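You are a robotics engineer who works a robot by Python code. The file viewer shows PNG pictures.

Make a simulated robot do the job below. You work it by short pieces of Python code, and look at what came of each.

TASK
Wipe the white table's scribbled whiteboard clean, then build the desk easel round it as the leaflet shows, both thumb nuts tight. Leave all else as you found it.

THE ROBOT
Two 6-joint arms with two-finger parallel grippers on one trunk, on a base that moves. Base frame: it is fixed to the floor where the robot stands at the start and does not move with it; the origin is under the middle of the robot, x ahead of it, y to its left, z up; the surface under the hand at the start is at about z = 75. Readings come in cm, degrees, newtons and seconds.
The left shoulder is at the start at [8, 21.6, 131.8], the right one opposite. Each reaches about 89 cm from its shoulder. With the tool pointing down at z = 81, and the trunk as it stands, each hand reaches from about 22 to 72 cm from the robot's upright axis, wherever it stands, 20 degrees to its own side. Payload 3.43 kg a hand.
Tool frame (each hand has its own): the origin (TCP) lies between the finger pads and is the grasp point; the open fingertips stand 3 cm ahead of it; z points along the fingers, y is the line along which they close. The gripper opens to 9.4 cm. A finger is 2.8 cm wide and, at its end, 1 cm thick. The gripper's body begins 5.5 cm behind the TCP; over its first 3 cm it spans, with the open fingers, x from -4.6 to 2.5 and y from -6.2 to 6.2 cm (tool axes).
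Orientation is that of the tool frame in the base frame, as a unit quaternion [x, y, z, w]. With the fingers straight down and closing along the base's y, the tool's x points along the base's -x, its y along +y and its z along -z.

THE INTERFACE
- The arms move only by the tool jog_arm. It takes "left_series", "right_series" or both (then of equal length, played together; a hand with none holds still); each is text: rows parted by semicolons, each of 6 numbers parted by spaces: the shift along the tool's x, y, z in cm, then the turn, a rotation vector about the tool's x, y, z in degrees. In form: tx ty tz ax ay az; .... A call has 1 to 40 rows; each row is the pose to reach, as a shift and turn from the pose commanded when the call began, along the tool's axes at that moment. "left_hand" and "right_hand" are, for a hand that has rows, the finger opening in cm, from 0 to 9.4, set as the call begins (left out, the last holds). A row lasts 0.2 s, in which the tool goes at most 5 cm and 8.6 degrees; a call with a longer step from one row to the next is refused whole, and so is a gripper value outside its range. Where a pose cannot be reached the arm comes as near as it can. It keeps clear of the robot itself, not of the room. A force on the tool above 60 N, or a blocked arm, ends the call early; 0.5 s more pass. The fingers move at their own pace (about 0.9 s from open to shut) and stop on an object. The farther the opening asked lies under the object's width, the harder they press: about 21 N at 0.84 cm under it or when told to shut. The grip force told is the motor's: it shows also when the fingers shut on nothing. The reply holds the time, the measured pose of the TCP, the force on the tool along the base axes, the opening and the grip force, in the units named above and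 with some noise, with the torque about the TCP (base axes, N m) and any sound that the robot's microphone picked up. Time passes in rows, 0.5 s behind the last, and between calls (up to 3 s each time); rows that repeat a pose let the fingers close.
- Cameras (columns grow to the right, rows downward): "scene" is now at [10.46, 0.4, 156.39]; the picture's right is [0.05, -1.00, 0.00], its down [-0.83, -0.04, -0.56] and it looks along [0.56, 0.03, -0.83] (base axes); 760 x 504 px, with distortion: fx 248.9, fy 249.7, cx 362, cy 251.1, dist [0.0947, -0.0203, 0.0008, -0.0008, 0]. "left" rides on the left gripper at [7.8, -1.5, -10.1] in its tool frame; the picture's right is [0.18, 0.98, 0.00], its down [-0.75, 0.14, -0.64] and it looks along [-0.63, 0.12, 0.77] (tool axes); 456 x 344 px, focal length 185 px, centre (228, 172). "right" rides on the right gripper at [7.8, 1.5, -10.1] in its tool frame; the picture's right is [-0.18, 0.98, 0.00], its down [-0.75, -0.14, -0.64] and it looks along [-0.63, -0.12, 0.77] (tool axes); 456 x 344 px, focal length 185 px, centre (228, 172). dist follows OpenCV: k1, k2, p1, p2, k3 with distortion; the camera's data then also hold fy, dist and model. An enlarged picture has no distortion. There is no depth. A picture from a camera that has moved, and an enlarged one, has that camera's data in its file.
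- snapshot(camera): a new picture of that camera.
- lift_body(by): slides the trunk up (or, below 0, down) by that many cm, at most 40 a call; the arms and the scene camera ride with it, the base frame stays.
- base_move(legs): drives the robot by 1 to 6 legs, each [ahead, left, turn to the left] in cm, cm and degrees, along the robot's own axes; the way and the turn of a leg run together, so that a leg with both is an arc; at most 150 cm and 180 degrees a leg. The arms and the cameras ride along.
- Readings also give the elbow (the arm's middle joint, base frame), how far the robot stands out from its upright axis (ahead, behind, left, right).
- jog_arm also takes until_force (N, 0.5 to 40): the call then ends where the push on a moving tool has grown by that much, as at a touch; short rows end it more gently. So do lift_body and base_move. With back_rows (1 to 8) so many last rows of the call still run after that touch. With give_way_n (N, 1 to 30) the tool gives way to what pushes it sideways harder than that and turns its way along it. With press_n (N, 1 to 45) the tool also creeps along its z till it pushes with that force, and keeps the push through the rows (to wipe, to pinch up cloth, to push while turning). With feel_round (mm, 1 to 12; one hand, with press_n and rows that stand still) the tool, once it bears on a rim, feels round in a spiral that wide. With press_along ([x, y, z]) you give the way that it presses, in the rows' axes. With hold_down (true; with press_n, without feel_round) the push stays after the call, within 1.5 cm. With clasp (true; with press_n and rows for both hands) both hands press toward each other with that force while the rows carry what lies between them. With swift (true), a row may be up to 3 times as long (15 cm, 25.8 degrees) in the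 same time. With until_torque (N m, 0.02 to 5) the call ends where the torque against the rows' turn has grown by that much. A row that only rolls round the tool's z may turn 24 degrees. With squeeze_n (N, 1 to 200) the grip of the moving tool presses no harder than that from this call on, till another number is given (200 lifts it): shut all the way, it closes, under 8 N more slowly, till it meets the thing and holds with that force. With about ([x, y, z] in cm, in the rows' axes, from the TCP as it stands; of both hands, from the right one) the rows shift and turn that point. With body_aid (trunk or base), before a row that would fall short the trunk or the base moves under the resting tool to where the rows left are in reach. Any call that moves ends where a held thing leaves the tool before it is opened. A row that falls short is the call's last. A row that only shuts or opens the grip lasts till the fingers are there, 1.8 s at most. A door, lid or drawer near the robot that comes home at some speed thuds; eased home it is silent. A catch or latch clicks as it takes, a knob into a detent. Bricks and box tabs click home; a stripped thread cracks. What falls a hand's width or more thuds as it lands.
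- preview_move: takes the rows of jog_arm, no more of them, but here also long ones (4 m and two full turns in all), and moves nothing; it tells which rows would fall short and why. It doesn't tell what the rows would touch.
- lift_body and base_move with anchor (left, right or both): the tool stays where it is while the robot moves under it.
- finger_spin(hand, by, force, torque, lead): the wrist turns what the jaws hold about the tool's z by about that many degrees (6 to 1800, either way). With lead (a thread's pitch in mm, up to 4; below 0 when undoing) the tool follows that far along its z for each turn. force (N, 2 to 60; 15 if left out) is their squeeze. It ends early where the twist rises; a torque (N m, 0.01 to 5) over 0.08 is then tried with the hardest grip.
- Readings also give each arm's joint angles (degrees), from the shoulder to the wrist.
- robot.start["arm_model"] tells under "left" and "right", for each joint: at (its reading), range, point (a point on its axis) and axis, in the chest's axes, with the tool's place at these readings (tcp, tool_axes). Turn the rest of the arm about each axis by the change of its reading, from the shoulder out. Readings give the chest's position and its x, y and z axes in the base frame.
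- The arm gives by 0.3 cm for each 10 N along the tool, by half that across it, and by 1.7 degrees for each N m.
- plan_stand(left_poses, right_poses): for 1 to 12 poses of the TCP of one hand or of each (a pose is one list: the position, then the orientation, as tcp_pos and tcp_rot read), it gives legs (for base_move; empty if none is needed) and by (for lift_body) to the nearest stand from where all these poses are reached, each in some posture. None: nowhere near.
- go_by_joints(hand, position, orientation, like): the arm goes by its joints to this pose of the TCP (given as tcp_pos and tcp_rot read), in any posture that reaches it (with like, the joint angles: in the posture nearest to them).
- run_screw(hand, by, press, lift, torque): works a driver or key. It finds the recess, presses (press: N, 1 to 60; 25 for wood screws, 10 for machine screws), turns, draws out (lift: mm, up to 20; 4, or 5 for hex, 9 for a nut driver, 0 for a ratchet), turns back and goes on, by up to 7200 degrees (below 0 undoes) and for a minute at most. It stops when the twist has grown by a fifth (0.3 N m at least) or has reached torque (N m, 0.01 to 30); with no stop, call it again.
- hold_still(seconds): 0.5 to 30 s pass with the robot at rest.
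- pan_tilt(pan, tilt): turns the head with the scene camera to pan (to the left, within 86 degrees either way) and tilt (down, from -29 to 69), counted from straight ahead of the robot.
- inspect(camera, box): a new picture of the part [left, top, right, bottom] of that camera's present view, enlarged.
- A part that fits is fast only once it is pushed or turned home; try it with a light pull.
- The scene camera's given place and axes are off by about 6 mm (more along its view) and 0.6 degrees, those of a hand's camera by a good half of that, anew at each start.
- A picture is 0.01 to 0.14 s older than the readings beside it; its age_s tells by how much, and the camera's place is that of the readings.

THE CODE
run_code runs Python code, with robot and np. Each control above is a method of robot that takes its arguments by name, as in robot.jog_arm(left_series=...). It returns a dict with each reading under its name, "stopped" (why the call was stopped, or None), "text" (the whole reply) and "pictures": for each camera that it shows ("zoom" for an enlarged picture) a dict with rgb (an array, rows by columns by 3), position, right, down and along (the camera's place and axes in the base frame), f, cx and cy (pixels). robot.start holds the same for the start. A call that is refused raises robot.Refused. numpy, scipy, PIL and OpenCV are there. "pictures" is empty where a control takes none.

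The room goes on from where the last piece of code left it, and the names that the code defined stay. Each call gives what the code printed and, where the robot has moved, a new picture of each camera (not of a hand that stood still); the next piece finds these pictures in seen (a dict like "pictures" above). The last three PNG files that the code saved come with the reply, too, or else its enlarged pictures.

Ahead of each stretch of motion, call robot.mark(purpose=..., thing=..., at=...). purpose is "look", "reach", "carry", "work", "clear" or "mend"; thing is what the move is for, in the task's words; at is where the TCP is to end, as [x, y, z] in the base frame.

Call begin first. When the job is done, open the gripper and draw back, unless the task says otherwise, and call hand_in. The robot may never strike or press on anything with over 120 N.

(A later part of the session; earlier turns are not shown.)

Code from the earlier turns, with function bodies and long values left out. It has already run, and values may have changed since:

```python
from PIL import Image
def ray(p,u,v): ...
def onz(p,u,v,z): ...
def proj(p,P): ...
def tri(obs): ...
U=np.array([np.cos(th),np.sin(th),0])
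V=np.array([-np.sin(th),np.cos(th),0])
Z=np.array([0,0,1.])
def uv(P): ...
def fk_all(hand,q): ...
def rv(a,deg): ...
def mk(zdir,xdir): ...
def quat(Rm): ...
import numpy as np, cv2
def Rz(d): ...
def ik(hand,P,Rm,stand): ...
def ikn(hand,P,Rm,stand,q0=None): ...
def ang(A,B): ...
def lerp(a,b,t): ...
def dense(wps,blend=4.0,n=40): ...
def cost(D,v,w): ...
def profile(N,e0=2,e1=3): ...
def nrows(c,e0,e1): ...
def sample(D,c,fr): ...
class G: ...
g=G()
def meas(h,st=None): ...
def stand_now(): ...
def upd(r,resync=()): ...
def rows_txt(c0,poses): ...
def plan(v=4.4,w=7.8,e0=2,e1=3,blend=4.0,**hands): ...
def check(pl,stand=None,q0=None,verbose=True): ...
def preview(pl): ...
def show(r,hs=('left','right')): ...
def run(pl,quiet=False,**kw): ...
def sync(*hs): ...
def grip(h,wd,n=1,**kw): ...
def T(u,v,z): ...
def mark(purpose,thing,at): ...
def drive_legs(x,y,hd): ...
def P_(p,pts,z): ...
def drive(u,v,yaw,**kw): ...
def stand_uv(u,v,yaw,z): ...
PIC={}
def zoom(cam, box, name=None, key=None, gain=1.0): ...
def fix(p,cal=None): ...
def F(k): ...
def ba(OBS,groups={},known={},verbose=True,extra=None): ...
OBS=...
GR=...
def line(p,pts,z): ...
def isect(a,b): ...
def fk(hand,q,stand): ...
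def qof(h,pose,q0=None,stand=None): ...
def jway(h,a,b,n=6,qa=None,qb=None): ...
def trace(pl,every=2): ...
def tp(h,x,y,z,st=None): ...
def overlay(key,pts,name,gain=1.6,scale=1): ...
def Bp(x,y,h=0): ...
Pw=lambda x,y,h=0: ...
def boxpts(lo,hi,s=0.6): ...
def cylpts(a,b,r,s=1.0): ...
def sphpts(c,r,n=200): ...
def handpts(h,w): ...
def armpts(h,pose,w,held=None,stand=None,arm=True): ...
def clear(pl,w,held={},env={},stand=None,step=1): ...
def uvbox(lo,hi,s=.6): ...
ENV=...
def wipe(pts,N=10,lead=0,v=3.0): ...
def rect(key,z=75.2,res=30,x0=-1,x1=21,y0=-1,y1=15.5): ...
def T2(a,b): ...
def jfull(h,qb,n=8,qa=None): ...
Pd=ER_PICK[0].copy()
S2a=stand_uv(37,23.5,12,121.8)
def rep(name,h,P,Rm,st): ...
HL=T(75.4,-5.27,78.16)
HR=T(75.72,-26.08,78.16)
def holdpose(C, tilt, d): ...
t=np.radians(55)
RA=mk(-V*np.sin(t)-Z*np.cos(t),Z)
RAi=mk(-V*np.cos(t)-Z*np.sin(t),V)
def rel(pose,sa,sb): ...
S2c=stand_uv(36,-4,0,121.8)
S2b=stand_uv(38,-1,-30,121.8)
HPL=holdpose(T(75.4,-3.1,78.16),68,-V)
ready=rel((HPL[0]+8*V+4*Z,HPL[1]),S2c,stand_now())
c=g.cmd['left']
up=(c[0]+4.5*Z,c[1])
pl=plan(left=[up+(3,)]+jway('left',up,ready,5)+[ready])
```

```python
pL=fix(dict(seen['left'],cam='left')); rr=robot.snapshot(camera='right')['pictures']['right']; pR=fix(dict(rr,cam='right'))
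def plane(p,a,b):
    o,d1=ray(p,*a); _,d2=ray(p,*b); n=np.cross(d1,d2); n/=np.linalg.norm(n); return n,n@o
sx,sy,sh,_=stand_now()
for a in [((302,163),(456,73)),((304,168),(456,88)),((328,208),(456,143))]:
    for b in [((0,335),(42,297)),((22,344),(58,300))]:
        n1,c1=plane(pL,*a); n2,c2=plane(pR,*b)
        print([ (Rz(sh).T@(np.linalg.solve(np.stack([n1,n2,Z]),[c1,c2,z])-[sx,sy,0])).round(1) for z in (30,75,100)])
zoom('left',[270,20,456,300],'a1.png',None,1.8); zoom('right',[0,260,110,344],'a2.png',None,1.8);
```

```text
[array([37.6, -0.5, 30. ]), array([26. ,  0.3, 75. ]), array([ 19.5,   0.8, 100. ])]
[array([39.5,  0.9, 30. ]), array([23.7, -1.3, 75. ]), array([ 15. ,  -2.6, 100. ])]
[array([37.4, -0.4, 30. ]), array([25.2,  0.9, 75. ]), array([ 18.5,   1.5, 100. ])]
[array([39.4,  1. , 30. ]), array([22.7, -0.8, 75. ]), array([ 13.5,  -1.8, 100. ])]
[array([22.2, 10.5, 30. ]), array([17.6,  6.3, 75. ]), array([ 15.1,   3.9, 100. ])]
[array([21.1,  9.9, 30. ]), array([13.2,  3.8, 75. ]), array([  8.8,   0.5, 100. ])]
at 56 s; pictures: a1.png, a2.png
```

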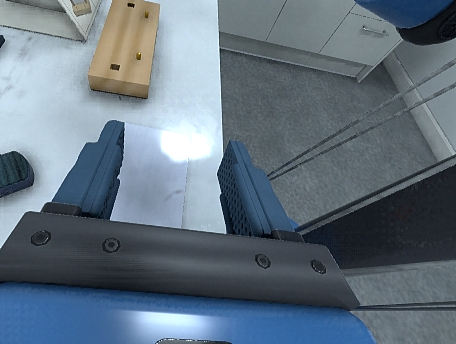

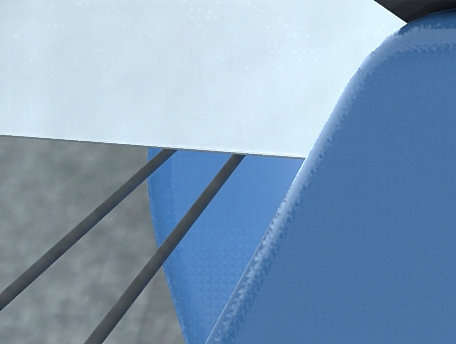

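```python
for a in [((372,270),(456,268)),((372,272),(456,273))]:
    for b in [((0,335),(42,297)),((22,344),(58,300))]:
        n1,c1=plane(pL,*a); n2,c2=plane(pR,*b)
        print([ (Rz(sh).T@(np.linalg.solve(np.stack([n1,n2,Z]),[c1,c2,z])-[sx,sy,0])).round(1) for z in (30,50,75,100)])
# right pair mirrored
for a in [((302,163),(456,73)),((304,168),(456,88)),((328,208),(456,143)),((372,243),(456,236))]:
    n1,c1=plane(pL,*a); ly=Rz(sh)@np.array([0,1,0.])
    for y in (-15,-10,-5,0,5):
        print(a[1],y,[ (Rz(sh).T@(np.linalg.solve(np.stack([n1,ly,Z]),[c1,y+ly@[sx,sy,0],z])-[sx,sy,0])).round(1) for z in (30,75,100)])
print('base edge',[ (Rz(sh).T@(onz(pR,*q,z)-[sx,sy,0])).round(1) for q in [(36,296),(45,343)] for z in (20,30)])
for u_,yaw in [(100,0),(125,0),(128,0)]:
    for vv in (-10,10,30):
        r_=robot.plan_stand(right_poses=[[float(a) for a in T(u_,vv-12,79)]+quat(mk(-Z,-U))],left_poses=[[float(a) for a in T(u_-12,vv+12,79)]+quat(mk(-Z,-U))])
        lg=r_.get('legs'); 
        if lg: 
            d=Rz(sh)@np.array([lg[0][0],lg[0][1],0])+[sx,sy,0]; print(u_,vv,lg,r_.get('by'),uv(d))
        else: print(u_,vv,r_['text'])
```

```text
[array([12.7, 17.2, 30. ]), array([ 9.3, 16.4, 50. ]), array([ 4.9, 15.4, 75. ]), array([  0.6,  14.3, 100. ])]
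[array([ 7. , 16.7, 30. ]), array([ 0.3, 15.6, 50. ]), array([-8.2, 14.2, 75. ]), array([-16.6,  12.9, 100. ])]
[array([13.5, 16.7, 30. ]), array([ 9.4, 16.3, 50. ]), array([ 4.3, 15.8, 75. ]), array([ -0.8,  15.3, 100. ])]
[array([ 7.8, 16.4, 30. ]), array([ 0. , 15.8, 50. ]), array([-9.7, 15. , 75. ]), array([-19.4,  14.3, 100. ])]
(456, 73) -15 [array([ 18.1, -15. ,  30. ]), array([  5.3, -15. ,  75. ]), array([ -1.7, -15. , 100. ])]
(456, 73) -10 [array([ 24.8, -10. ,  30. ]), array([ 12.1, -10. ,  75. ]), array([  5., -10., 100.])]
(456, 73) -5 [array([31.5, -5. , 30. ]), array([18.8, -5. , 75. ]), array([ 11.7,  -5. , 100. ])]
(456, 73) 0 [array([38.2, -0. , 30. ]), array([25.5, -0. , 75. ]), array([ 18.4,   0. , 100. ])]
(456, 73) 5 [array([45.,  5., 30.]), array([32.2,  5. , 75. ]), array([ 25.2,   5. , 100. ])]
(456, 88) -15 [array([ 15.7, -15. ,  30. ]), array([  1.7, -15. ,  75. ]), array([ -6.1, -15. , 100. ])]
(456, 88) -10 [array([ 23.1, -10. ,  30. ]), array([  9.1, -10. ,  75. ]), array([  1.4, -10. , 100. ])]
(456, 88) -5 [array([30.5, -5. , 30. ]), array([16.5, -5. , 75. ]), array([  8.8,  -5. , 100. ])]
(456, 88) 0 [array([38., -0., 30.]), array([24., -0., 75.]), array([ 16.2,  -0. , 100. ])]
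(456, 88) 5 [array([45.4,  5. , 30. ]), array([31.4,  5. , 75. ]), array([ 23.6,   5. , 100. ])]
(456, 143) -15 [array([-24.5, -15. ,  30. ]), array([-21.4, -15. ,  75. ]), array([-19.6, -15. , 100. ])]
(456, 143) -10 [array([-15.4, -10. ,  30. ]), array([-12.2, -10. ,  75. ]), array([-10.4, -10. , 100. ])]
(456, 143) -5 [array([-6.2, -5. , 30. ]), array([-3., -5., 75.]), array([ -1.3,  -5. , 100. ])]
(456, 143) 0 [array([ 3., -0., 30.]), array([ 6.2,  0. , 75. ]), array([  7.9,  -0. , 100. ])]
(456, 143) 5 [array([12.1,  5. , 30. ]), array([15.3,  5. , 75. ]), array([ 17.1,   5. , 100. ])]
(456, 236) -15 [array([-150.5,  -15. ,   30. ]), array([-163.2,  -15. ,   75. ]), array([-170.3,  -15. ,  100. ])]
(456, 236) -10 [array([-117.9,  -10. ,   30. ]), array([-130.6,  -10. ,   75. ]), array([-137.7,  -10. ,  100. ])]
(456, 236) -5 [array([-85.3,  -5. ,  30. ]), array([-98.,  -5.,  75.]), array([-105.,   -5.,  100.])]
(456, 236) 0 [array([-52.7,  -0. ,  30. ]), array([-65.4,   0. ,  75. ]), array([-72.4,  -0. , 100. ])]
(456, 236) 5 [array([-20.1,   5. ,  30. ]), array([-32.8,   5. ,  75. ]), array([-39.8,   5. , 100. ])]
base edge [array([-1.4, 31.1, 20. ]), array([ 4.1, 25.3, 30. ]), array([-17. ,  23.7,  20. ]), array([-9.8, 18.8, 30. ])]
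100 -10 [[15.0, 0.0, 0.0]] -10.0 [41.41 13.5   0.  ]
100 10 [[15.0, 15.0, 0.0]] -10.0 [41.52 28.5   0.  ]
100 30 [[15.0, 15.0, 0.0], [0.0, 0.0, 15.0]] 0.0 [41.52 28.5   0.  ]
125 -10 legs: None
by: None
125 10 legs: None
by: None
125 30 legs: None
by: None
128 -10 legs: None
by: None
128 10 legs: None
by: None
128 30 legs: None
by: None
at 56 s; pictures: scene
```

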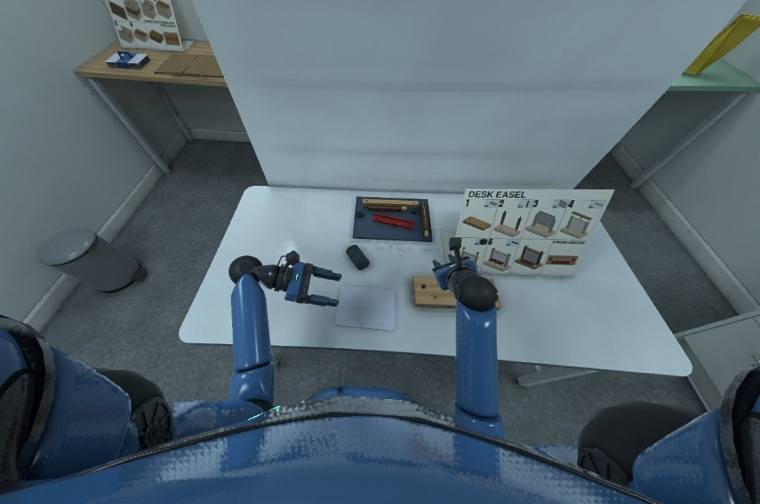

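```python
mark('reach','post',T(107.5,-8.8,79.3))
r=drive(37,23.8,12)
r=upd(robot.lift_body(by=-10),('left','right')); show(r); print(stand_now(),r['left_elbow'],r['right_elbow'])
```

```text
leg [11.38, 9.02, 12.5] -> uv [36.7  23.75  0.  ] yaw 12.1 chest [41.44, 16.47, 131.83]
t=57.3 stopped: None
  left uv [73.36 43.25 94.34] err [0. 0. 0.] 0.00 deg F [ 0.4  0.6 -0.5] T [-0.02  0.02 -0.07] w 6.52 gf 0.0
  right uv [89.23 13.34 94.29] err [0. 0. 0.] 0.00 deg F [0.  0.8 0.5] T [-0.01  0.02 -0.04] w 3.61 gf 0.2
t=59.1 stopped: None
  left uv [73.07 42.91 84.58] err [0. 0. 0.] 0.00 deg F [-0.2  0.8 -0.8] T [-0.03  0.    0.04] w 6.52 gf 0.1
  right uv [89.03 12.92 84.5 ] err [0. 0. 0.] 0.00 deg F [-0.2  0.6 -0.2] T [0. 0. 0.] w 3.61 gf 0.1
(40.88, 16.02, np.float64(0.45262724215466094), 121.99) [50.18, 38.04, 85.83] [45.04, -5.49, 85.89]
at 59 s; pictures: scene, right, left
```

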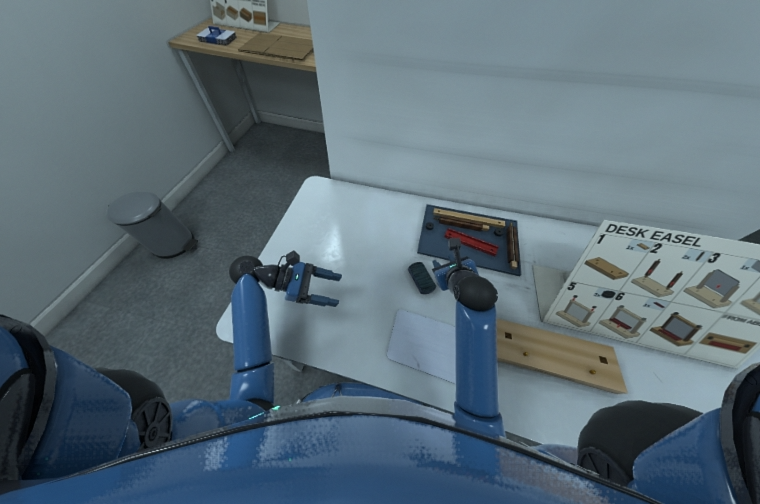

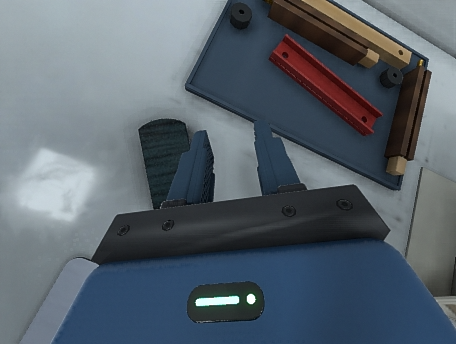

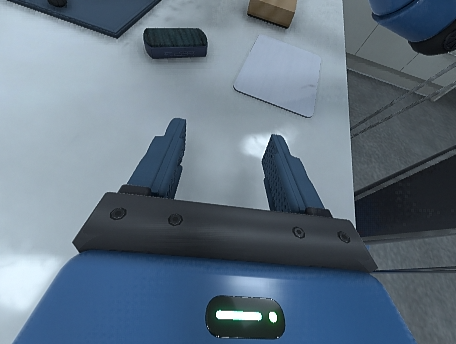

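```python
zoom('scene',[410,198,530,282],'a1.png','s11tray',1.5)
zoom('right',[340,40,456,200],'a2.png','r11B',1.9)
zoom('right',[215,0,345,100],'a3.png','r11L',1.9);
def big(key,name,gain=1.5,s=2):
    Image.fromarray(cv2.resize(np.clip(PIC[key]['rgb']*float(gain),0,255).astype(np.uint8),None,fx=s,fy=s,interpolation=cv2.INTER_CUBIC)).save(name)
big('r11B','a2.png',1.9); big('r11L','a3.png',1.9)
```

```text
at 59 s; pictures: a1.png, a2.png, a3.png
```

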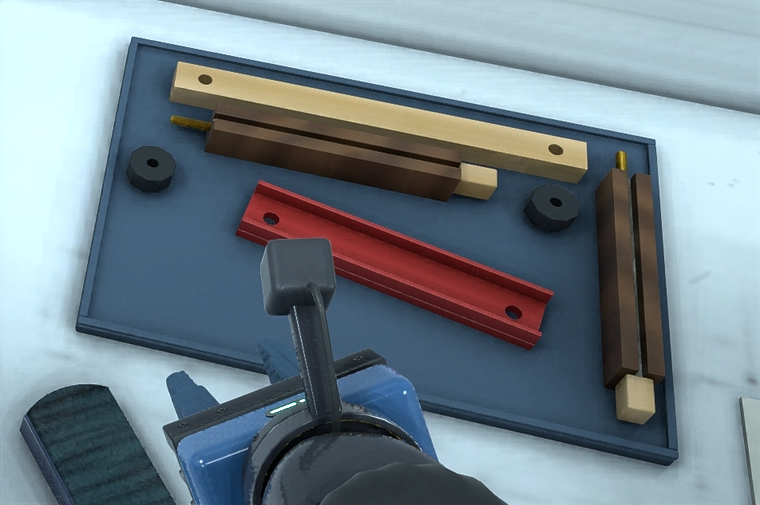

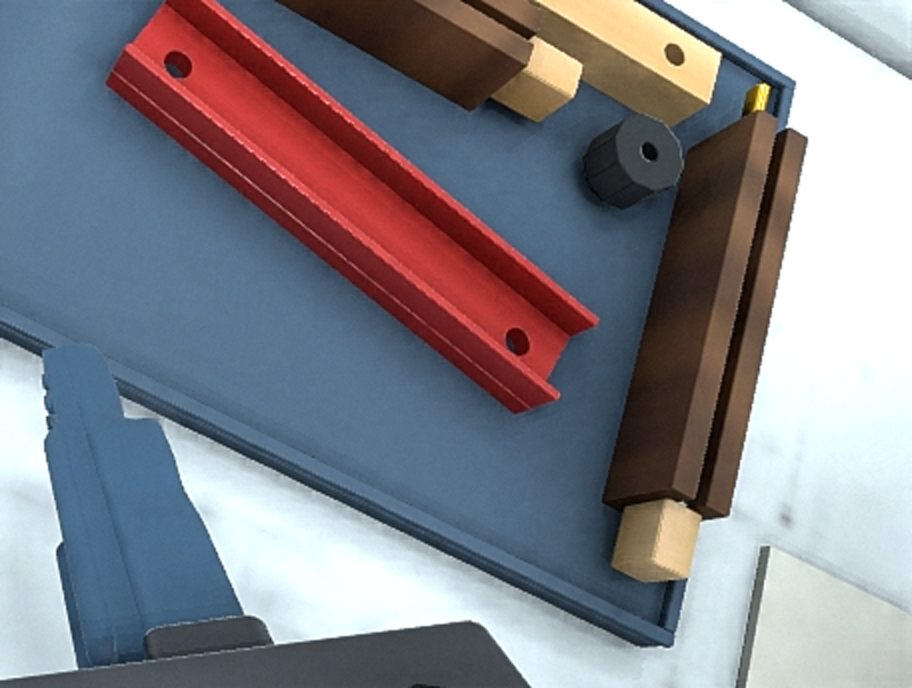

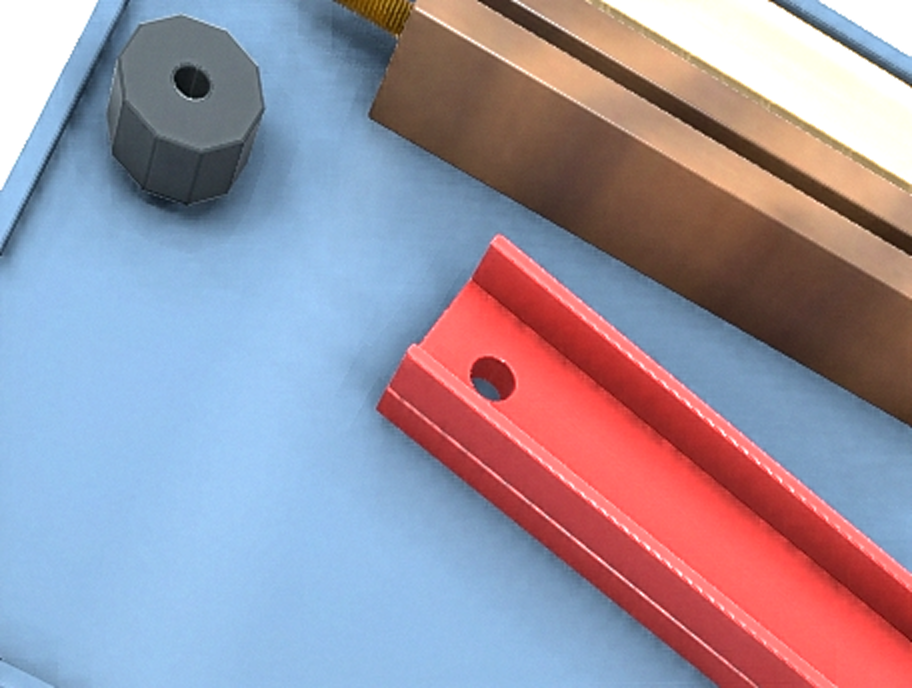

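```python
def add(n,k,x,y,s=1): OBS.setdefault(n,[]).append((k,x/s,y/s))
for n,q in dict(barR=(675,54),nut2=(649,151),ledL=(178,65),ledR=(517,342),trFR=(796,81),trNR=(673,634),BFL=(760,112),BFR=(807,137),BNR=(728,516),BNL=(672,496),BNLb=(603,502),ANR=(532,42),ANRb=(471,109)).items(): add(n,'r11B',*q,2)
for n,q in dict(nut1=(191,81),ledL=(494,378),ANLb=(371,117),ANL=(415,3)).items(): add(n,'r11L',*q,2)
for n,q in dict(trFL=(133,37),trFR=(655,139),trNR=(678,451),trNL=(77,316),barL=(204,79),barR=(555,149),nut1=(152,163),nut2=(555,202),ledL=(270,219),ledR=(513,312),BFL=(613,169),BFR=(650,176),BNR=(665,377),BNL=(622,369),BNLb=(604,387),ANL=(211,127),ANLb=(206,151),ANR=(459,179),ANRb=(447,201)).items(): add(n,'s11tray',*q)
for n,q in dict(BFL=(609,122),BFR=(650,124),BNR=(673,334),BNL=(628,333),BNLb=(620,358),ANLb=(177,177),ANRb=(444,188)).items(): add(n,'s1tray',*q)
GR['Btop']=['BFL','BFR','BNR','BNL','ANL','ANR']; GR['floor']=['BNLb','ANLb','ANRb']
X=ba(OBS,GR)
```

```text
scene [ 0.02  0.41  0.38 -0.12 -0.   -0.03] +- [0.11 0.1  0.14 0.06 0.06 0.06]
left [ 0.16  0.12  0.15 -0.12  0.    0.01] +- [0.1  0.11 0.18 0.19 0.17 0.18]
right [-0.37  0.17 -0.03 -0.   -0.02  0.08] +- [0.06 0.08 0.15 0.13 0.1  0.08]
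b1 [73.42 19.03 75.18] +- [0.09 0.04 0.16] [0.03, 0.0, 0.03]
b2 [69.92 21.68 75.18] +- [0.09 0.04 0.16] [0.01, 0.02, 0.02]
b3 [68.03 21.82 75.18] +- [0.09 0.04 0.16] [0.01, 0.02, 0.01]
b4 [71.94  4.05 75.18] +- [0.08 0.04 0.16] [0.02, 0.02, 0.0]
b5 [70.75  6.18 75.17] +- [0.08 0.04 0.16] [0.0, 0.02, 0.01]
b6 [68.85  5.35 75.17] +- [0.08 0.04 0.16] [0.03, 0.02, 0.02]
b7 [63.46  5.22 75.17] +- [0.08 0.04 0.16] [0.02, 0.02]
b8 [61.89 20.68 75.17] +- [0.09 0.05 0.16] [0.02, 0.02]
tNL [69.25 -2.35 78.17] +- [0.08 0.04 0.16] [0.08, 0.03, 0.04]
tFL [79.36 -2.26 78.18] +- [0.09 0.06 0.16] [0.05, 0.06]
tNR [ 69.67 -29.26  78.18] +- [0.06 0.06 0.16] [0.05, 0.02, 0.01]
tFR [ 79.82 -29.15  78.18] +- [0.07 0.07 0.16] [0.01, 0.05, 0.06]
uNL [69.29 -2.37 75.15] +- [0.08 0.04 0.17] [0.06, 0.04, 0.08]
uNR [ 69.82 -29.44  75.15] +- [0.08 0.07 0.17] [0.03, 0.02]
hLFL [76.22 -4.56 78.18] +- [0.09 0.05 0.16] [0.0, 0.0]
hLFR [76.27 -6.09 78.18] +- [0.09 0.05 0.16] [0.04, 0.03]
hLNR [74.73 -6.09 78.18] +- [0.08 0.05 0.16] [0.06, 0.01, 0.04]
hLNL [74.71 -4.59 78.18] +- [0.08 0.04 0.16] [0.03, 0.05, 0.03]
hRFL [ 76.55 -25.39  78.18] +- [0.07 0.07 0.16] [0.01, 0.01]
hRFR [ 76.55 -26.9   78.18] +- [0.07 0.07 0.16] [0.02, 0.02]
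hRNR [ 75.03 -26.91  78.18] +- [0.07 0.07 0.16] [0.03, 0.02]
hRNL [ 75.02 -25.39  78.18] +- [0.07 0.07 0.16] [0.03, 0.02]
pinL [71.83 -8.79 79.17] +- [0.1  0.06 0.21] [0.03, 0.01, 0.02]
eb [82.68 17.27 75.14] +- [0.1  0.04 0.17] [0.05, 0.01, 0.02]
et [82.75 17.28 76.78] +- [0.11 0.04 0.17] [0.01, 0.02, 0.03]
trFL [120.39  20.25  75.75] +- [0.14 0.06 0.19] [0.01, 0.05, 0.07]
trFR [120.   -11.69  75.75] +- [0.12 0.08 0.19] [0.02, 0.02, 0.05, 0.02]
trNR [ 97.37 -11.42  75.74] +- [0.1  0.07 0.19] [0.06, 0.05, 0.06, 0.07]
trNL [97.71 20.59 75.74] +- [0.13 0.05 0.19] [0.05, 0.04, 0.08]
barL [116.67  15.6   76.93] +- [0.16 0.07 0.21] [0.02, 0.02, 0.01]
barR [116.41  -5.24  76.93] +- [0.15 0.09 0.21] [0.01, 0.02, 0.04, 0.03]
nut1 [108.89  18.02  77.13] +- [0.15 0.05 0.2 ] [0.0, 0.02, 0.02, 0.04]
nut2 [112.02  -5.    77.13] +- [0.13 0.08 0.2 ] [0.03, 0.02, 0.05, 0.01]
ledL [107.28  10.71  76.2 ] +- [0.14 0.06 0.2 ] [0.04, 0.02, 0.02, 0.03, 0.03]
ledR [104.08  -2.91  76.2 ] +- [0.12 0.08 0.2 ] [0.03, 0.02, 0.03, 0.01]
BFL [114.88  -8.08  77.77] +- [0.12 0.08 0.18] [0.09, 0.02, 0.07]
BFR [114.91 -10.17  77.77] +- [0.12 0.09 0.19] [0.12, 0.05, 0.1]
BNR [100.59 -10.    77.77] +- [0.1  0.08 0.18] [0.05, 0.04, 0.0]
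BNL [100.47  -7.82  77.78] +- [0.1  0.08 0.18] [0.16, 0.01, 0.08]
BNLb [100.63  -7.84  75.69] +- [0.11 0.09 0.2 ] [0.02, 0.02, 0.02]
ANR [112.34   0.63  77.77] +- [0.21 0.09 0.19] [0.3, 0.51]
ANRb [111.77   0.55  75.68] +- [0.14 0.08 0.2 ] [0.06, 0.02, 0.02]
ANLb [111.91  14.8   75.68] +- [0.15 0.06 0.2 ] [0.04, 0.08, 0.01]
ANL [112.02  14.91  77.77] +- [0.14 0.06 0.18] [0.04, 0.07]
cost 39.357870405007944
at 59 s; pictures: none, as the robot has not moved
```

```python
OBS['ANR']=[o for o in OBS['ANR'] if o[0]!='r11B']; GR['Btop'].remove('ANR'); del OBS['ANR']
PIC['11scene']=dict(robot.snapshot(camera='scene')['pictures']['scene'],cam='scene')
for o in ([(F('s0leaf'),144,34),(F('1scene'),465,189),(F('11scene'),605,219)],[(F('s0leaf'),713,115),(F('1scene'),615,190)],[(F('s0leaf'),40,380),(F('11scene'),541,321)]):
    Pq,e=tri(o); print(uv(Pq),e)
```

```text
[ 98.18 -15.48 101.37] [0.06, 0.12, 0.15]
[ 97.77 -56.73 101.83] [0.02, 0.02]
[ 83.69 -15.7   74.75] [0.02, 0.02]
at 59 s; pictures: none, as the robot has not moved
```

```python
ENV['leaflet']=np.array([T(83.4+t*14.7,v,75+t*26.6) for t in np.linspace(0,1,40) for v in np.linspace(-57.5,-15.4,60)])
ENV['wall']=np.array([T(125.5,v,z) for v in np.arange(-40,50,1.5) for z in np.arange(75,130,1.5)])
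BA=Rz(-0.86)@U
RB=mk(-Z,BA); PB=T(108.3,-9.03,79.25)
pre=(PB+3.2*Z,RB)
mid=(T(100,0,85.5),lerp(g.cmd['right'],pre,0.6)[1])
pl=plan(right=[mid+(6,),pre],e1=4)
check(pl); trace(pl,1); clear(pl,{'right':3.6},{},ENV); preview(pl)
clear({'right':[(PB,RB)]},{'right':3.6},{},ENV)
```

```text
right 11 rows; margin 3.9 at row 10; jump 11.7; elbow z min 85.6; end q [  25.   47.    0.   56.    0. -102.  168.]
right (90,12,85) (91,10,85) (94,8,85) (96,5,85) (98,2,85) (101,-1,85) (103,-3,84) (105,-6,84) (107,-7,83) (108,-8,83) (108,-9,82)
clearance {'right z': (79.45, 10), 'right base': (7.04, 5), 'right leaflet': (4.19, 10), 'right wall': (6.19, 10)}
every row is in reach
clearance {'right z': (76.25, 0), 'right leaflet': (4.29, 0), 'right wall': (6.18, 0)}
at 59 s; pictures: scene
```

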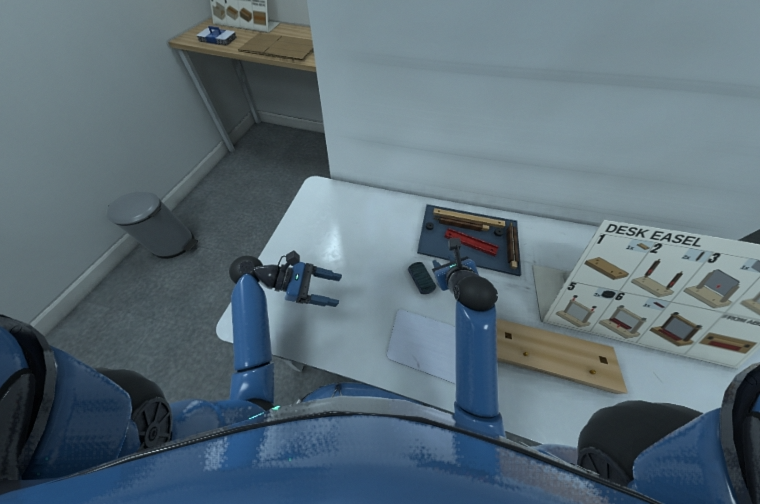

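```python
mark('reach','post',PB)
r=run(pl)
zoom('right',[150,0,330,215],'a1.png','r12a',1.9); big('r12a','a1.png',1.9)
zoom('right',[160,20,300,125],None,'r12b',1.9); big('r12b','a2.png',1.9)
zoom('right',[290,0,456,200],None,'r12c',1.9); zoom('right',[0,0,170,200],None,'r12d',1.9); big('r12d','a3.png',1.9)
print(r['right_joint angles'])
```

```text
t=61.7 stopped: None
  right uv [108.16  -8.93  82.3 ] err [-0.12  0.13 -0.15] 0.30 deg F [0.1 0.7 0.2] T [-0.04  0.01  0.  ] w 3.61 gf 0.0
  > right joints allow a turn about the tool's z of: [0.0, -340.0]
[24.9, 46.0, 0.0, 56.6, 0.2, -102.4, 168.1]
at 62 s; pictures: scene, right, a1.png, a2.png, a3.png
```

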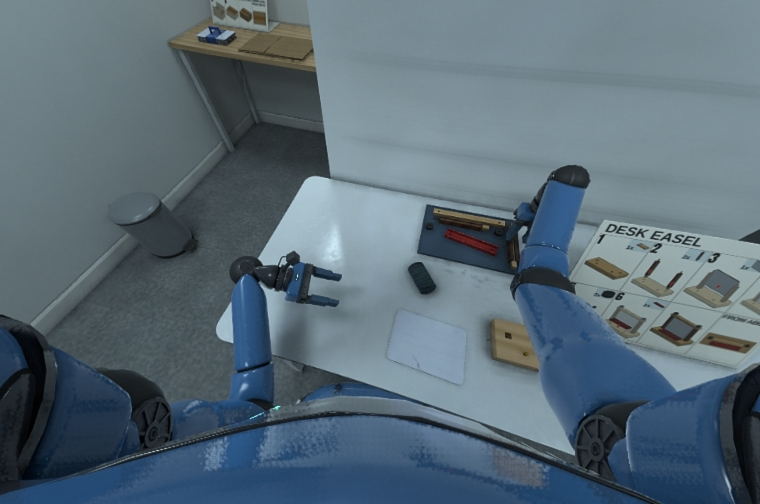

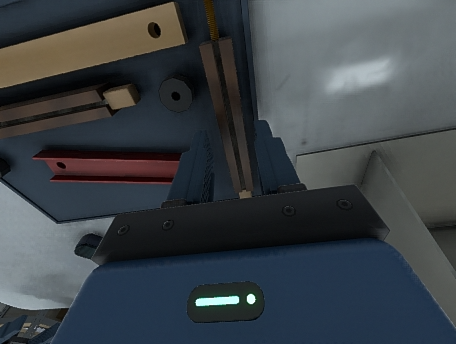

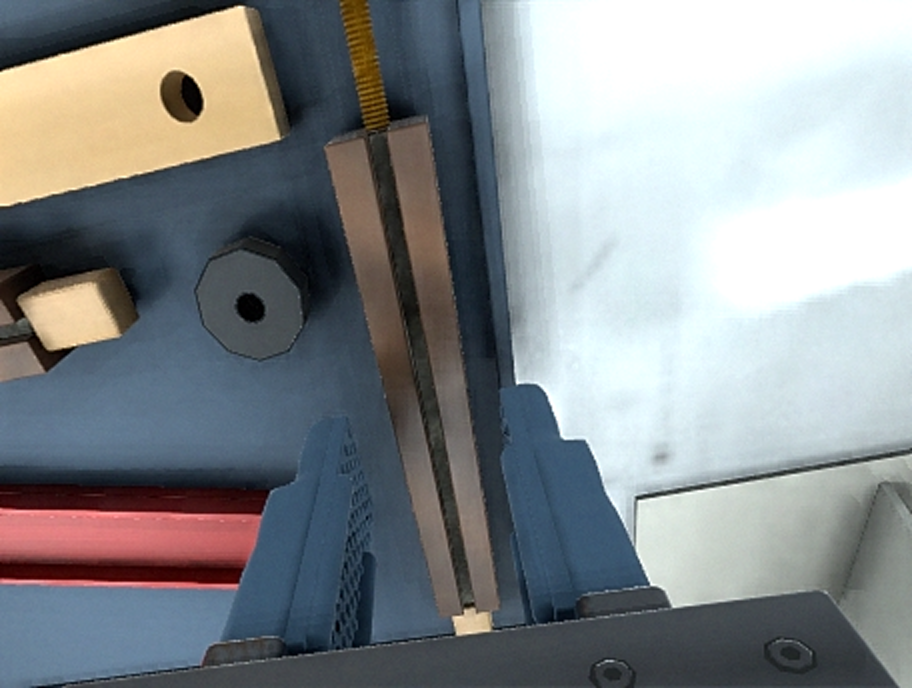

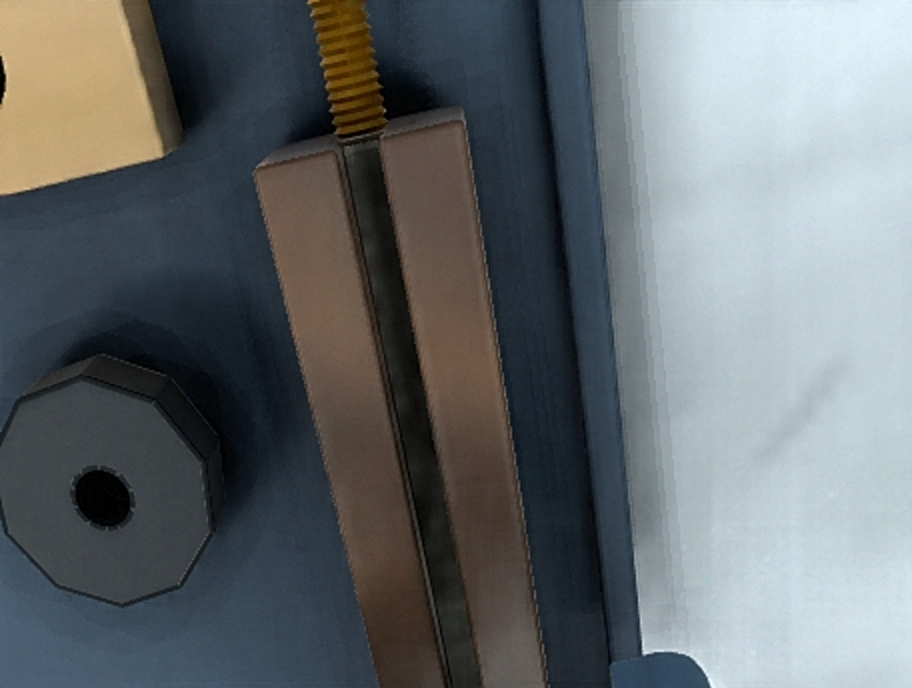

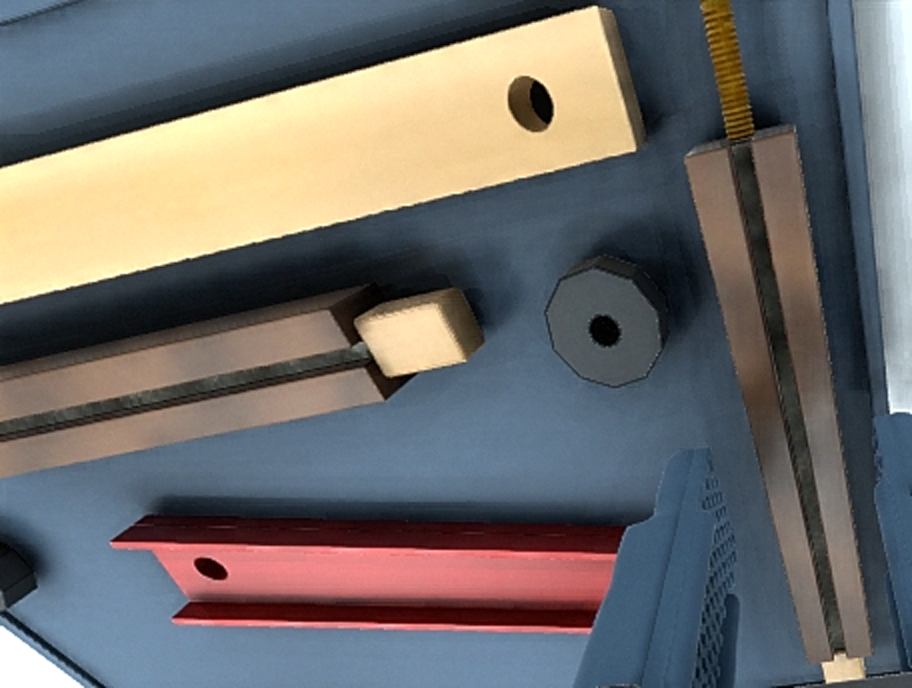

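```python
for n,q in dict(barR=(182,96),nut2=(250,307),BNL=(441,616),BNR=(499,611)).items(): add(n,'r12a',*q,2)
for n,q in dict(BFL=(256,173),BFR=(465,120)).items(): add(n,'r12b',*q,2)
add('ledL','r12d',211,568,2)
OBS['BFL']=[o for o in OBS['BFL'] if o[0]!='s1tray']; OBS['BFR']=[o for o in OBS['BFR'] if o[0]!='s1tray']
X=ba(OBS,GR,verbose=False)
for n in ('BFL','BFR','BNL','BNR','BNLb','ANL','ANLb','ANRb','barL','barR','nut1','nut2','ledL','ledR','trFR','uNL','tNL'): print(n,uv(X[n]))
zt=X['BFL'][2]; p=F('r12d')
print('A',[uv(onz(p,a/2,b/2,zt)) for a,b in [(328,309),(386,401),(0,383),(0,476)]])
print('bar',[uv(onz(p,a/2,b/2,X['barR'][2])) for a,b in [(638,150),(0,303),(597,6),(0,168)]])
p=F('r12b'); print('groove',[uv(onz(p,a/2,b/2,zt)) for a,b in [(336,151),(384,139),(443,686),(482,686)]])
print('stud',[uv(onz(p,a/2,b/2,zt-1.1)) for a,b in [(333,131),(386,126),(307,6),(367,2)]])
pm=F('r12a'); print('finger tips',[ (proj(pm,tp('right',1.4,y,3))*2).round(0) for y in (-1.8,1.8)])
```

```text
scene [ 0.1   0.41  0.31 -0.12 -0.04 -0.01] +- [0.11 0.09 0.09 0.05 0.06 0.05]
left [ 0.14  0.13  0.07 -0.12 -0.   -0.  ] +- [0.1  0.11 0.13 0.19 0.17 0.18]
right [-0.4   0.17 -0.13 -0.08 -0.02  0.12] +- [0.04 0.07 0.07 0.12 0.08 0.07]
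cost 28.807928597089273
BFL [114.84  -8.06  77.8 ]
BFR [114.85 -10.18  77.8 ]
BNL [100.48  -7.87  77.8 ]
BNR [100.55 -10.02  77.81]
BNLb [100.58  -7.85  75.74]
ANL [112.02  14.9   77.8 ]
ANLb [111.87  14.79  75.74]
ANRb [111.73   0.54  75.74]
barL [116.57  15.58  77.04]
barR [116.27  -5.24  77.04]
nut1 [108.88  18.01  77.17]
nut2 [112.    -5.04  77.17]
ledL [107.27  10.69  76.22]
ledR [104.06  -2.94  76.22]
trFR [119.94 -11.7   75.81]
uNL [69.25 -2.39 75.23]
tNL [69.2  -2.37 78.26]
A [array([113.8 ,   0.51,  77.8 ]), array([111.65,   0.52,  77.8 ]), array([113.9 ,   9.25,  77.8 ]), array([111.85,  11.69,  77.8 ])]
bar [array([115.13,  -7.03,  77.04]), array([115.34,   8.41,  77.04]), array([117.3 ,  -7.05,  77.04]), array([117.48,   5.85,  77.04])]
groove [array([114.86,  -8.88,  77.8 ]), array([114.86,  -9.38,  77.8 ]), array([108.97,  -8.77,  77.8 ]), array([108.87,  -9.27,  77.8 ])]
stud [array([114.96,  -8.8 ,  76.7 ]), array([114.89,  -9.36,  76.7 ]), array([116.02,  -8.81,  76.7 ]), array([115.92,  -9.41,  76.7 ])]
finger tips [array([347., 416.]), array([494., 391.])]
at 62 s; pictures: none, as the robot has not moved
```

```python
sync('right')
BA=Rz(-0.68)@U; RB=mk(-Z,BA); PB=T(108.3,-9.04,79.25)
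r=run(plan(right=[(PB,RB)],v=1.6,e0=1,e1=2))
r=grip('right',0)
GB=meas('right')
zoom('right',[150,0,330,215],None,'r13a',1.9); big('r13a','a1.png',1.9)
```

```text
t=62.9 stopped: None
  right uv [108.24  -9.11  79.34] err [-0.07 -0.06  0.09] 0.41 deg F [ 0.  -0.8  0. ] T [-0.01  0.02 -0.04] w 3.61 gf 0.0
  > right joints allow a turn about the tool's z of: [0.0, -340.0]
t=63.6 stopped: None
  right uv [108.24  -9.29  79.3 ] err [-0.1  -0.23  0.05] 0.37 deg F [ 0.  -0.5 -0.4] T [ 0.03 -0.04 -0.02] w 2.17 gf 21.5
  > right joints allow a turn about the tool's z of: [0.0, -340.0]
at 64 s; pictures: scene, right, a1.png
```

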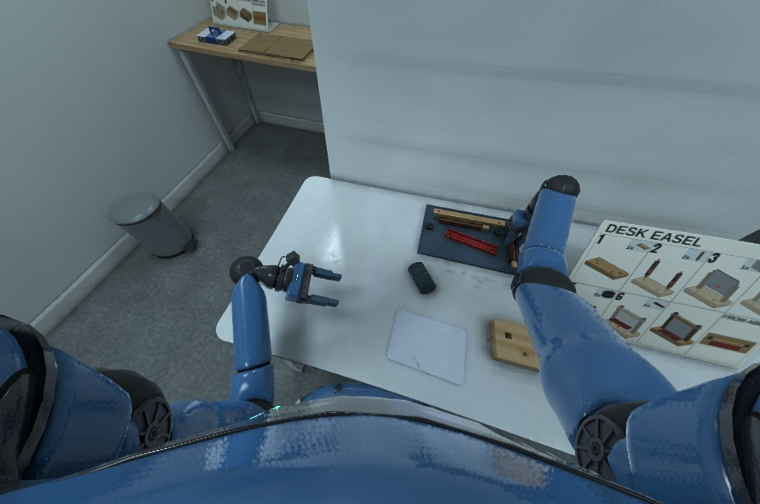

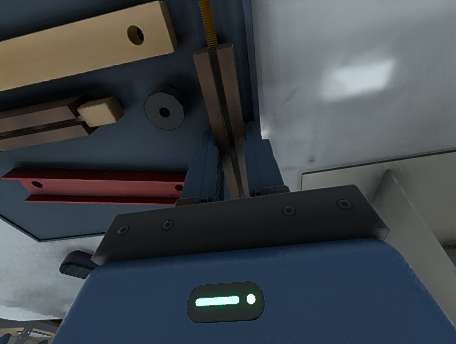

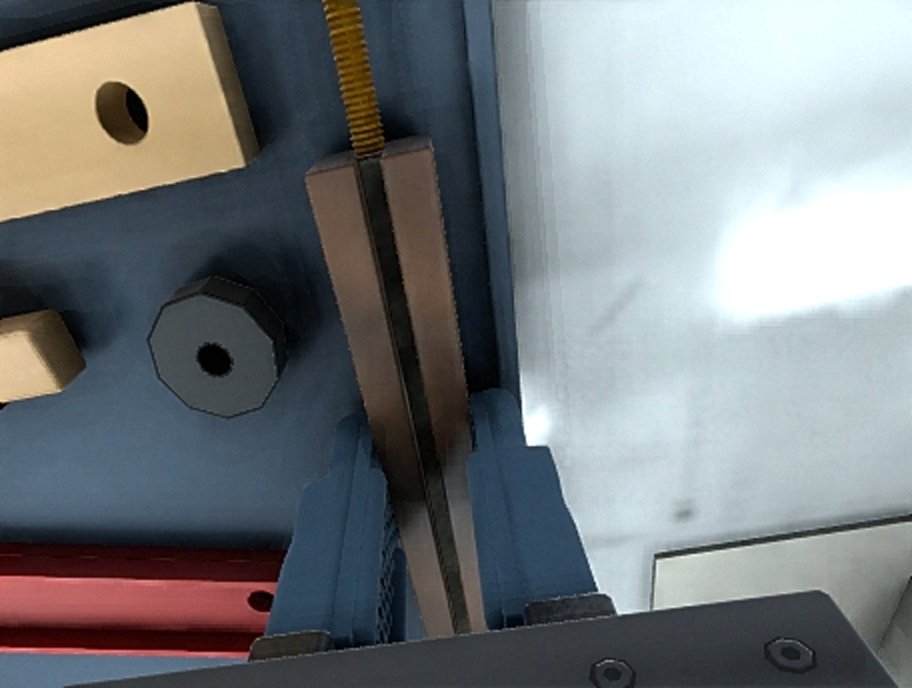

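```python
HL=sum(X[k] for k in ('hLFL','hLFR','hLNR','hLNL'))/4; HR=sum(X[k] for k in ('hRFL','hRFR','hRNR','hRNL'))/4
EX=HR-HL; EX[2]=0; print(uv(HL),uv(HR),np.linalg.norm(EX)); EX/=np.linalg.norm(EX); EY=np.cross(Z,EX)   # EX to the right, EY to the back
print(uv(EX),uv(EY))
postB=np.vstack([boxpts([-7.74,-1.1,1.5],[6.6,1.1,3.7]),boxpts([-10.05,-.73,1.87],[-7.74,.73,3.33]),cylpts([6.6,0,2.6],[9.2,0,2.6],.3,.4)])
RBi=mk(-EX,Z); PBi=lambda h: HL+h*Z-RBi@np.array([-10.05,0,2.6])
S2c=stand_uv(36,-4,0,122)
carry=rel((PBi(4.0),RBi),S2c,stand_now()); print(uv(carry[0]))
up=(PB+5*Z+0.7*V,RB)
pl=plan(right=[up+(3,)]+jway('right',up,carry,6)+[carry],e1=4)
ENV['tray']=uvbox([97.4,-11.7,75],[120.4,20.6,77.8],1.0)
check(pl); trace(pl,1); clear(pl,{'right':2.2,'left':6.5},{'right':postB},ENV); preview(pl)
print([round(armpts('right',q,2.2,postB)[:,2].min(),1) for q in pl['right']])
```

```text
[75.43 -5.35 78.27] [ 75.72 -26.14  78.27] 20.79595562889365
[ 0.01 -1.    0.  ] [1.   0.01 0.  ]
[76.34 28.15 92.3 ]
right 21 rows; margin 3.9 at row 0; jump 5.6; elbow z min 85.6; end q [  5.  -5.   0. 114.  92. -96. 109.]
right (108,-9,81) (108,-8,83) (108,-5,83) (107,-2,82) (106,1,81) (105,4,81) (104,7,80) (103,10,80) (101,12,80) (99,15,81) (97,17,81) (95,19,82) (93,21,83) (90,23,84) (88,25,85) (85,26,87) (82,27,89) (80,27,90) (78,28,91) (77,28,92) (76,28,92)
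clearance {'hands': (8.35, 20), 'right z': (72.52, 10), 'right base': (7.24, 10), 'right leaflet': (4.39, 0), 'right wall': (6.17, 0), 'right tray': (0.05, 8)}
every row is in reach
[np.float64(77.0), np.float64(79.5), np.float64(78.9), np.float64(77.5), np.float64(76.3), np.float64(75.2), np.float64(74.3), np.float64(73.5), np.float64(72.9), np.float64(72.6), np.float64(72.5), np.float64(72.7), np.float64(73.2), np.float64(73.9), np.float64(75.0), np.float64(76.4), np.float64(78.1), np.float64(79.7), np.float64(79.7), np.float64(79.7), np.float64(79.7)]
at 64 s; pictures: scene
```

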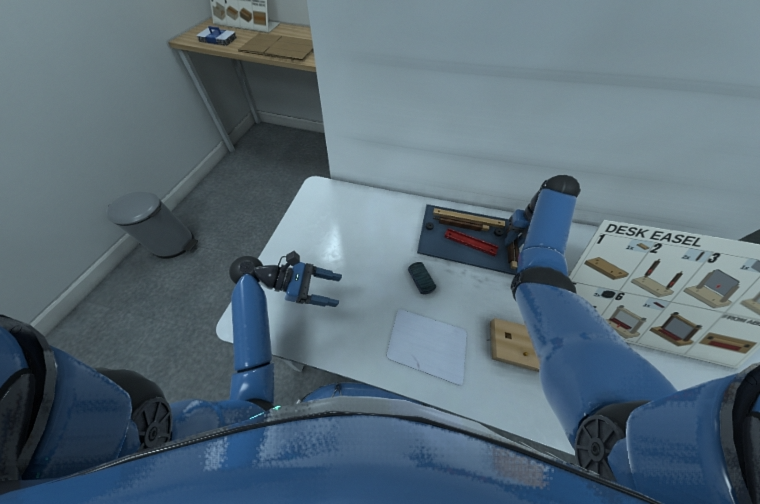

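```python
def low(h,ps,w,held): return [round(float((np.vstack([handpts(h,w),held])@q[1].T+q[0])[:,2].min()),1) for q in ps]
up=(PB+4.5*Z+0.5*V,RB)
m1=(T(101,2,89),lerp(up,carry,0.28)[1]); m2=(T(89,18,92.3),lerp(up,carry,0.7)[1])
pl=plan(right=[up+(3,),m1+(8,),m2+(8,),carry],e1=4)
check(pl); trace(pl,1); clear(pl,{'right':2.2,'left':6.5},{'right':postB},ENV); preview(pl); print(low('right',pl['right'],2.2,postB))
```

```text
right 21 rows; margin 1.3 at row 5; jump 11.8; elbow z min 85.6; end q [  5.  -5.   0. 114.  92. -96. 109.]
right (108,-9,81) (108,-8,83) (106,-6,85) (105,-4,86) (103,-2,87) (102,1,88) (100,3,89) (99,5,90) (97,7,90) (95,9,91) (94,12,91) (92,14,91) (90,16,92) (88,18,92) (86,20,92) (84,22,92) (81,24,92) (79,26,92) (78,27,92) (77,28,92) (76,28,92)
clearance {'hands': (8.35, 20), 'right z': (76.94, 0), 'right base': (6.36, 8), 'right leaflet': (4.36, 0), 'right wall': (6.17, 0), 'right tray': (0.12, 0)}
every row is in reach
[76.9, 79.5, 80.7, 81.2, 81.6, 81.8, 81.9, 81.9, 81.8, 81.7, 81.7, 81.7, 81.8, 81.8, 81.8, 81.8, 81.9, 82.0, 82.1, 82.2, 82.2]
at 64 s; pictures: scene
```

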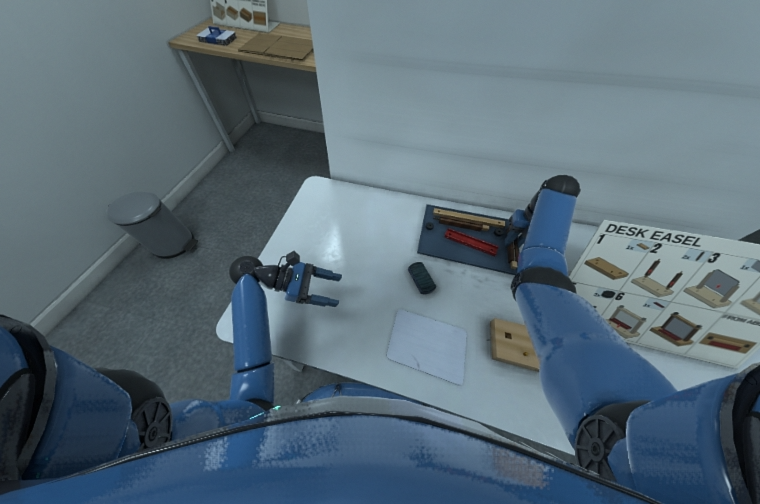

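```python
mark('carry','post',PBi(1.0))
r=run(pl)
zoom('right',[150,0,330,215],None,'r14a',1.9); big('r14a','a1.png',1.9)
r=drive(36,-4,0)
```

```text
t=68.3 stopped: None
  right uv [76.32 28.07 92.41] err [-0.04 -0.07  0.11] 0.38 deg F [-0.3 -0.2 -0.6] T [-0.01  0.01  0.  ] w 2.17 gf 21.2
  > right joints allow a turn about the tool's z of: [60.0, -280.0]
leg [-3.64, -27.58, -12.1] -> uv [36.2  -3.76  0.  ] yaw -0.5 chest [34.73, -10.63, 122.08]
t=70.6 stopped: None
  left uv [75.47  7.41 84.62] err [0. 0. 0.] 0.00 deg F [-0.4 -0.5  0.2] T [0.01 0.01 0.04] w 6.52 gf 0.0
  right uv [75.61 -7.83 92.43] err [0. 0. 0.] 0.00 deg F [-0.2  1.  -0.7] T [-0.04 -0.03 -0.02] w 2.17 gf 21.1
at 71 s; pictures: scene, right, left, a1.png
```

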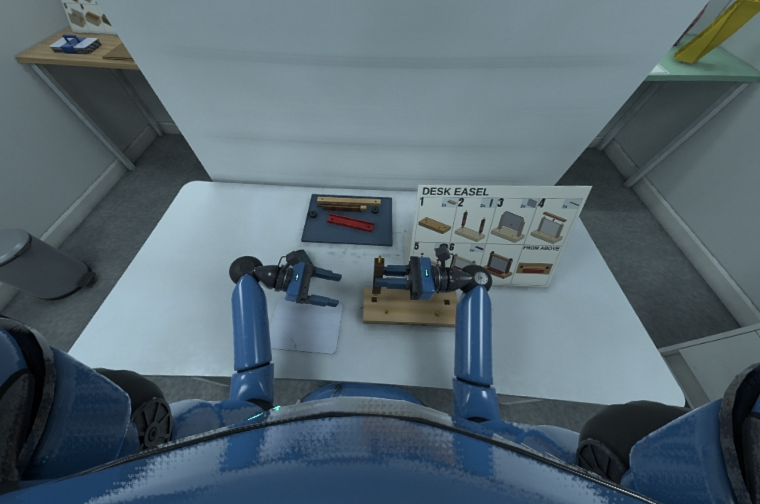

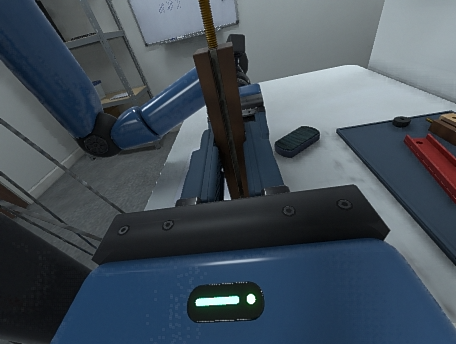

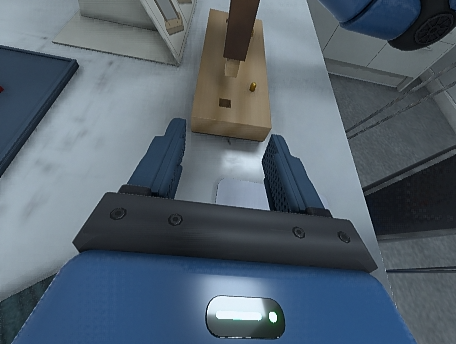

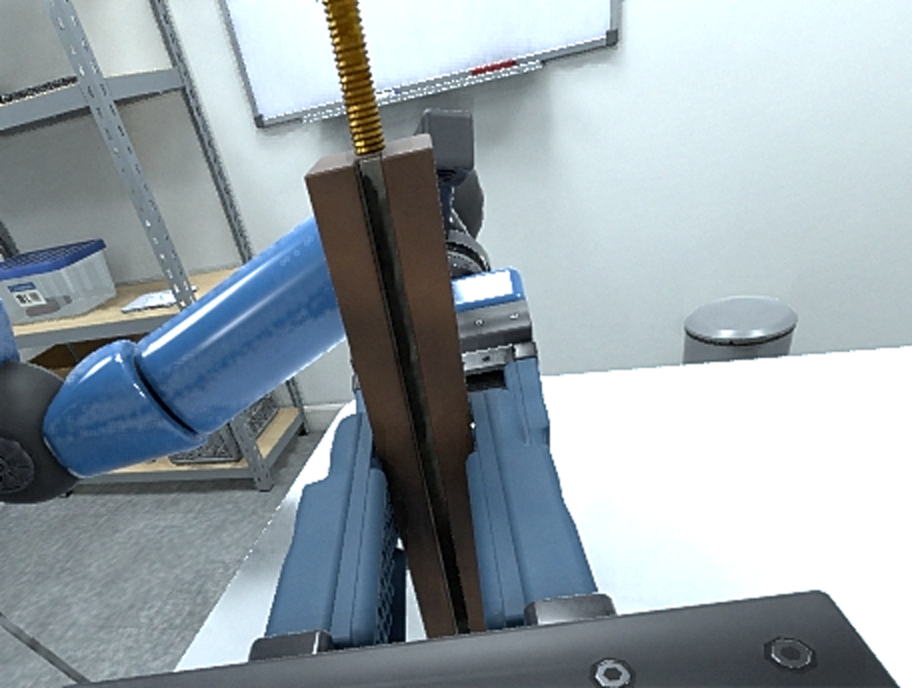

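```python
zoom('left',[170,30,300,145],None,'l15',1.5); big('l15','a1.png',1.5)
zoom('scene',[345,250,425,330],'a2.png','s15',1.5)
HPL=holdpose(HL-2.15*EX,68,EX)
pl=plan(left=[(HPL[0]+3*Z-1.5*EX,HPL[1],2.5),(HPL[0]+0.6*Z,HPL[1])],right=[(PBi(1.0),RBi)],v=3)
check(pl); clear(pl,{'right':2.2,'left':5.0},{'right':postB},ENV)
mark('reach','easel base',HPL[0])
r=run(pl,left_hand=5.0)
mark('work','easel base',HPL[0])
r=run({'left':[g.cmd['left']]*4},press_n=12,press_along=[float(a) for a in HPL[1].T@(-Z)],hold_down=True); show(r,['right'])
```

```text
left 6 rows; margin 5.9 at row 0; jump 5.0; elbow z min 85.7; end q [  1.  -7.   0. 110.  68. -94. 102.]
right 6 rows; margin 18.4 at row 5; jump 1.8; elbow z min 85.7; end q [  6.  -6.   0. 109.  92. -97. 103.]
clearance {'hands': (1.41, 5), 'left z': (78.82, 5), 'left base': (0.65, 5), 'right z': (79.27, 5), 'right base': (1.07, 5), 'right leaflet': (6.12, 5)}
t=72.2 stopped: None
  left uv [75.42 -1.12 81.25] err [ 0.01 -0.2   0.  ] 0.26 deg F [-0.1  0.2  0. ] T [ 0.03 -0.02  0.  ] w 5.02 gf 0.0
  right uv [75.37 -8.11 89.32] err [-0.13 -0.14  0.  ] 0.18 deg F [ 0.3  0.  -0.1] T [ 0.02  0.   -0.02] w 2.17 gf 20.7
  > left joints allow a turn about the tool's z of: [270.0, -70.0]
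  > right joints allow a turn about the tool's z of: [60.0, -270.0]
t=73.1 stopped: None
  left uv [75.46 -1.08 80.64] err [0. 0. 0.] 0.00 deg F [-0.8  0.  11.1] T [-0.24  0.21 -0.02] w 5.02 gf 0.3
  > left joints allow a turn about the tool's z of: [270.0, -70.0]
t=73.1 stopped: None
  right uv [75.33 -8.17 89.31] err [-0.18 -0.19 -0.01] 0.19 deg F [ 0.9  0.8 -0.7] T [-0.01  0.01 -0.01] w 2.17 gf 21.1
  > left joints allow a turn about the tool's z of: [270.0, -70.0]
at 73 s; pictures: scene, right, left, a1.png, a2.png
```

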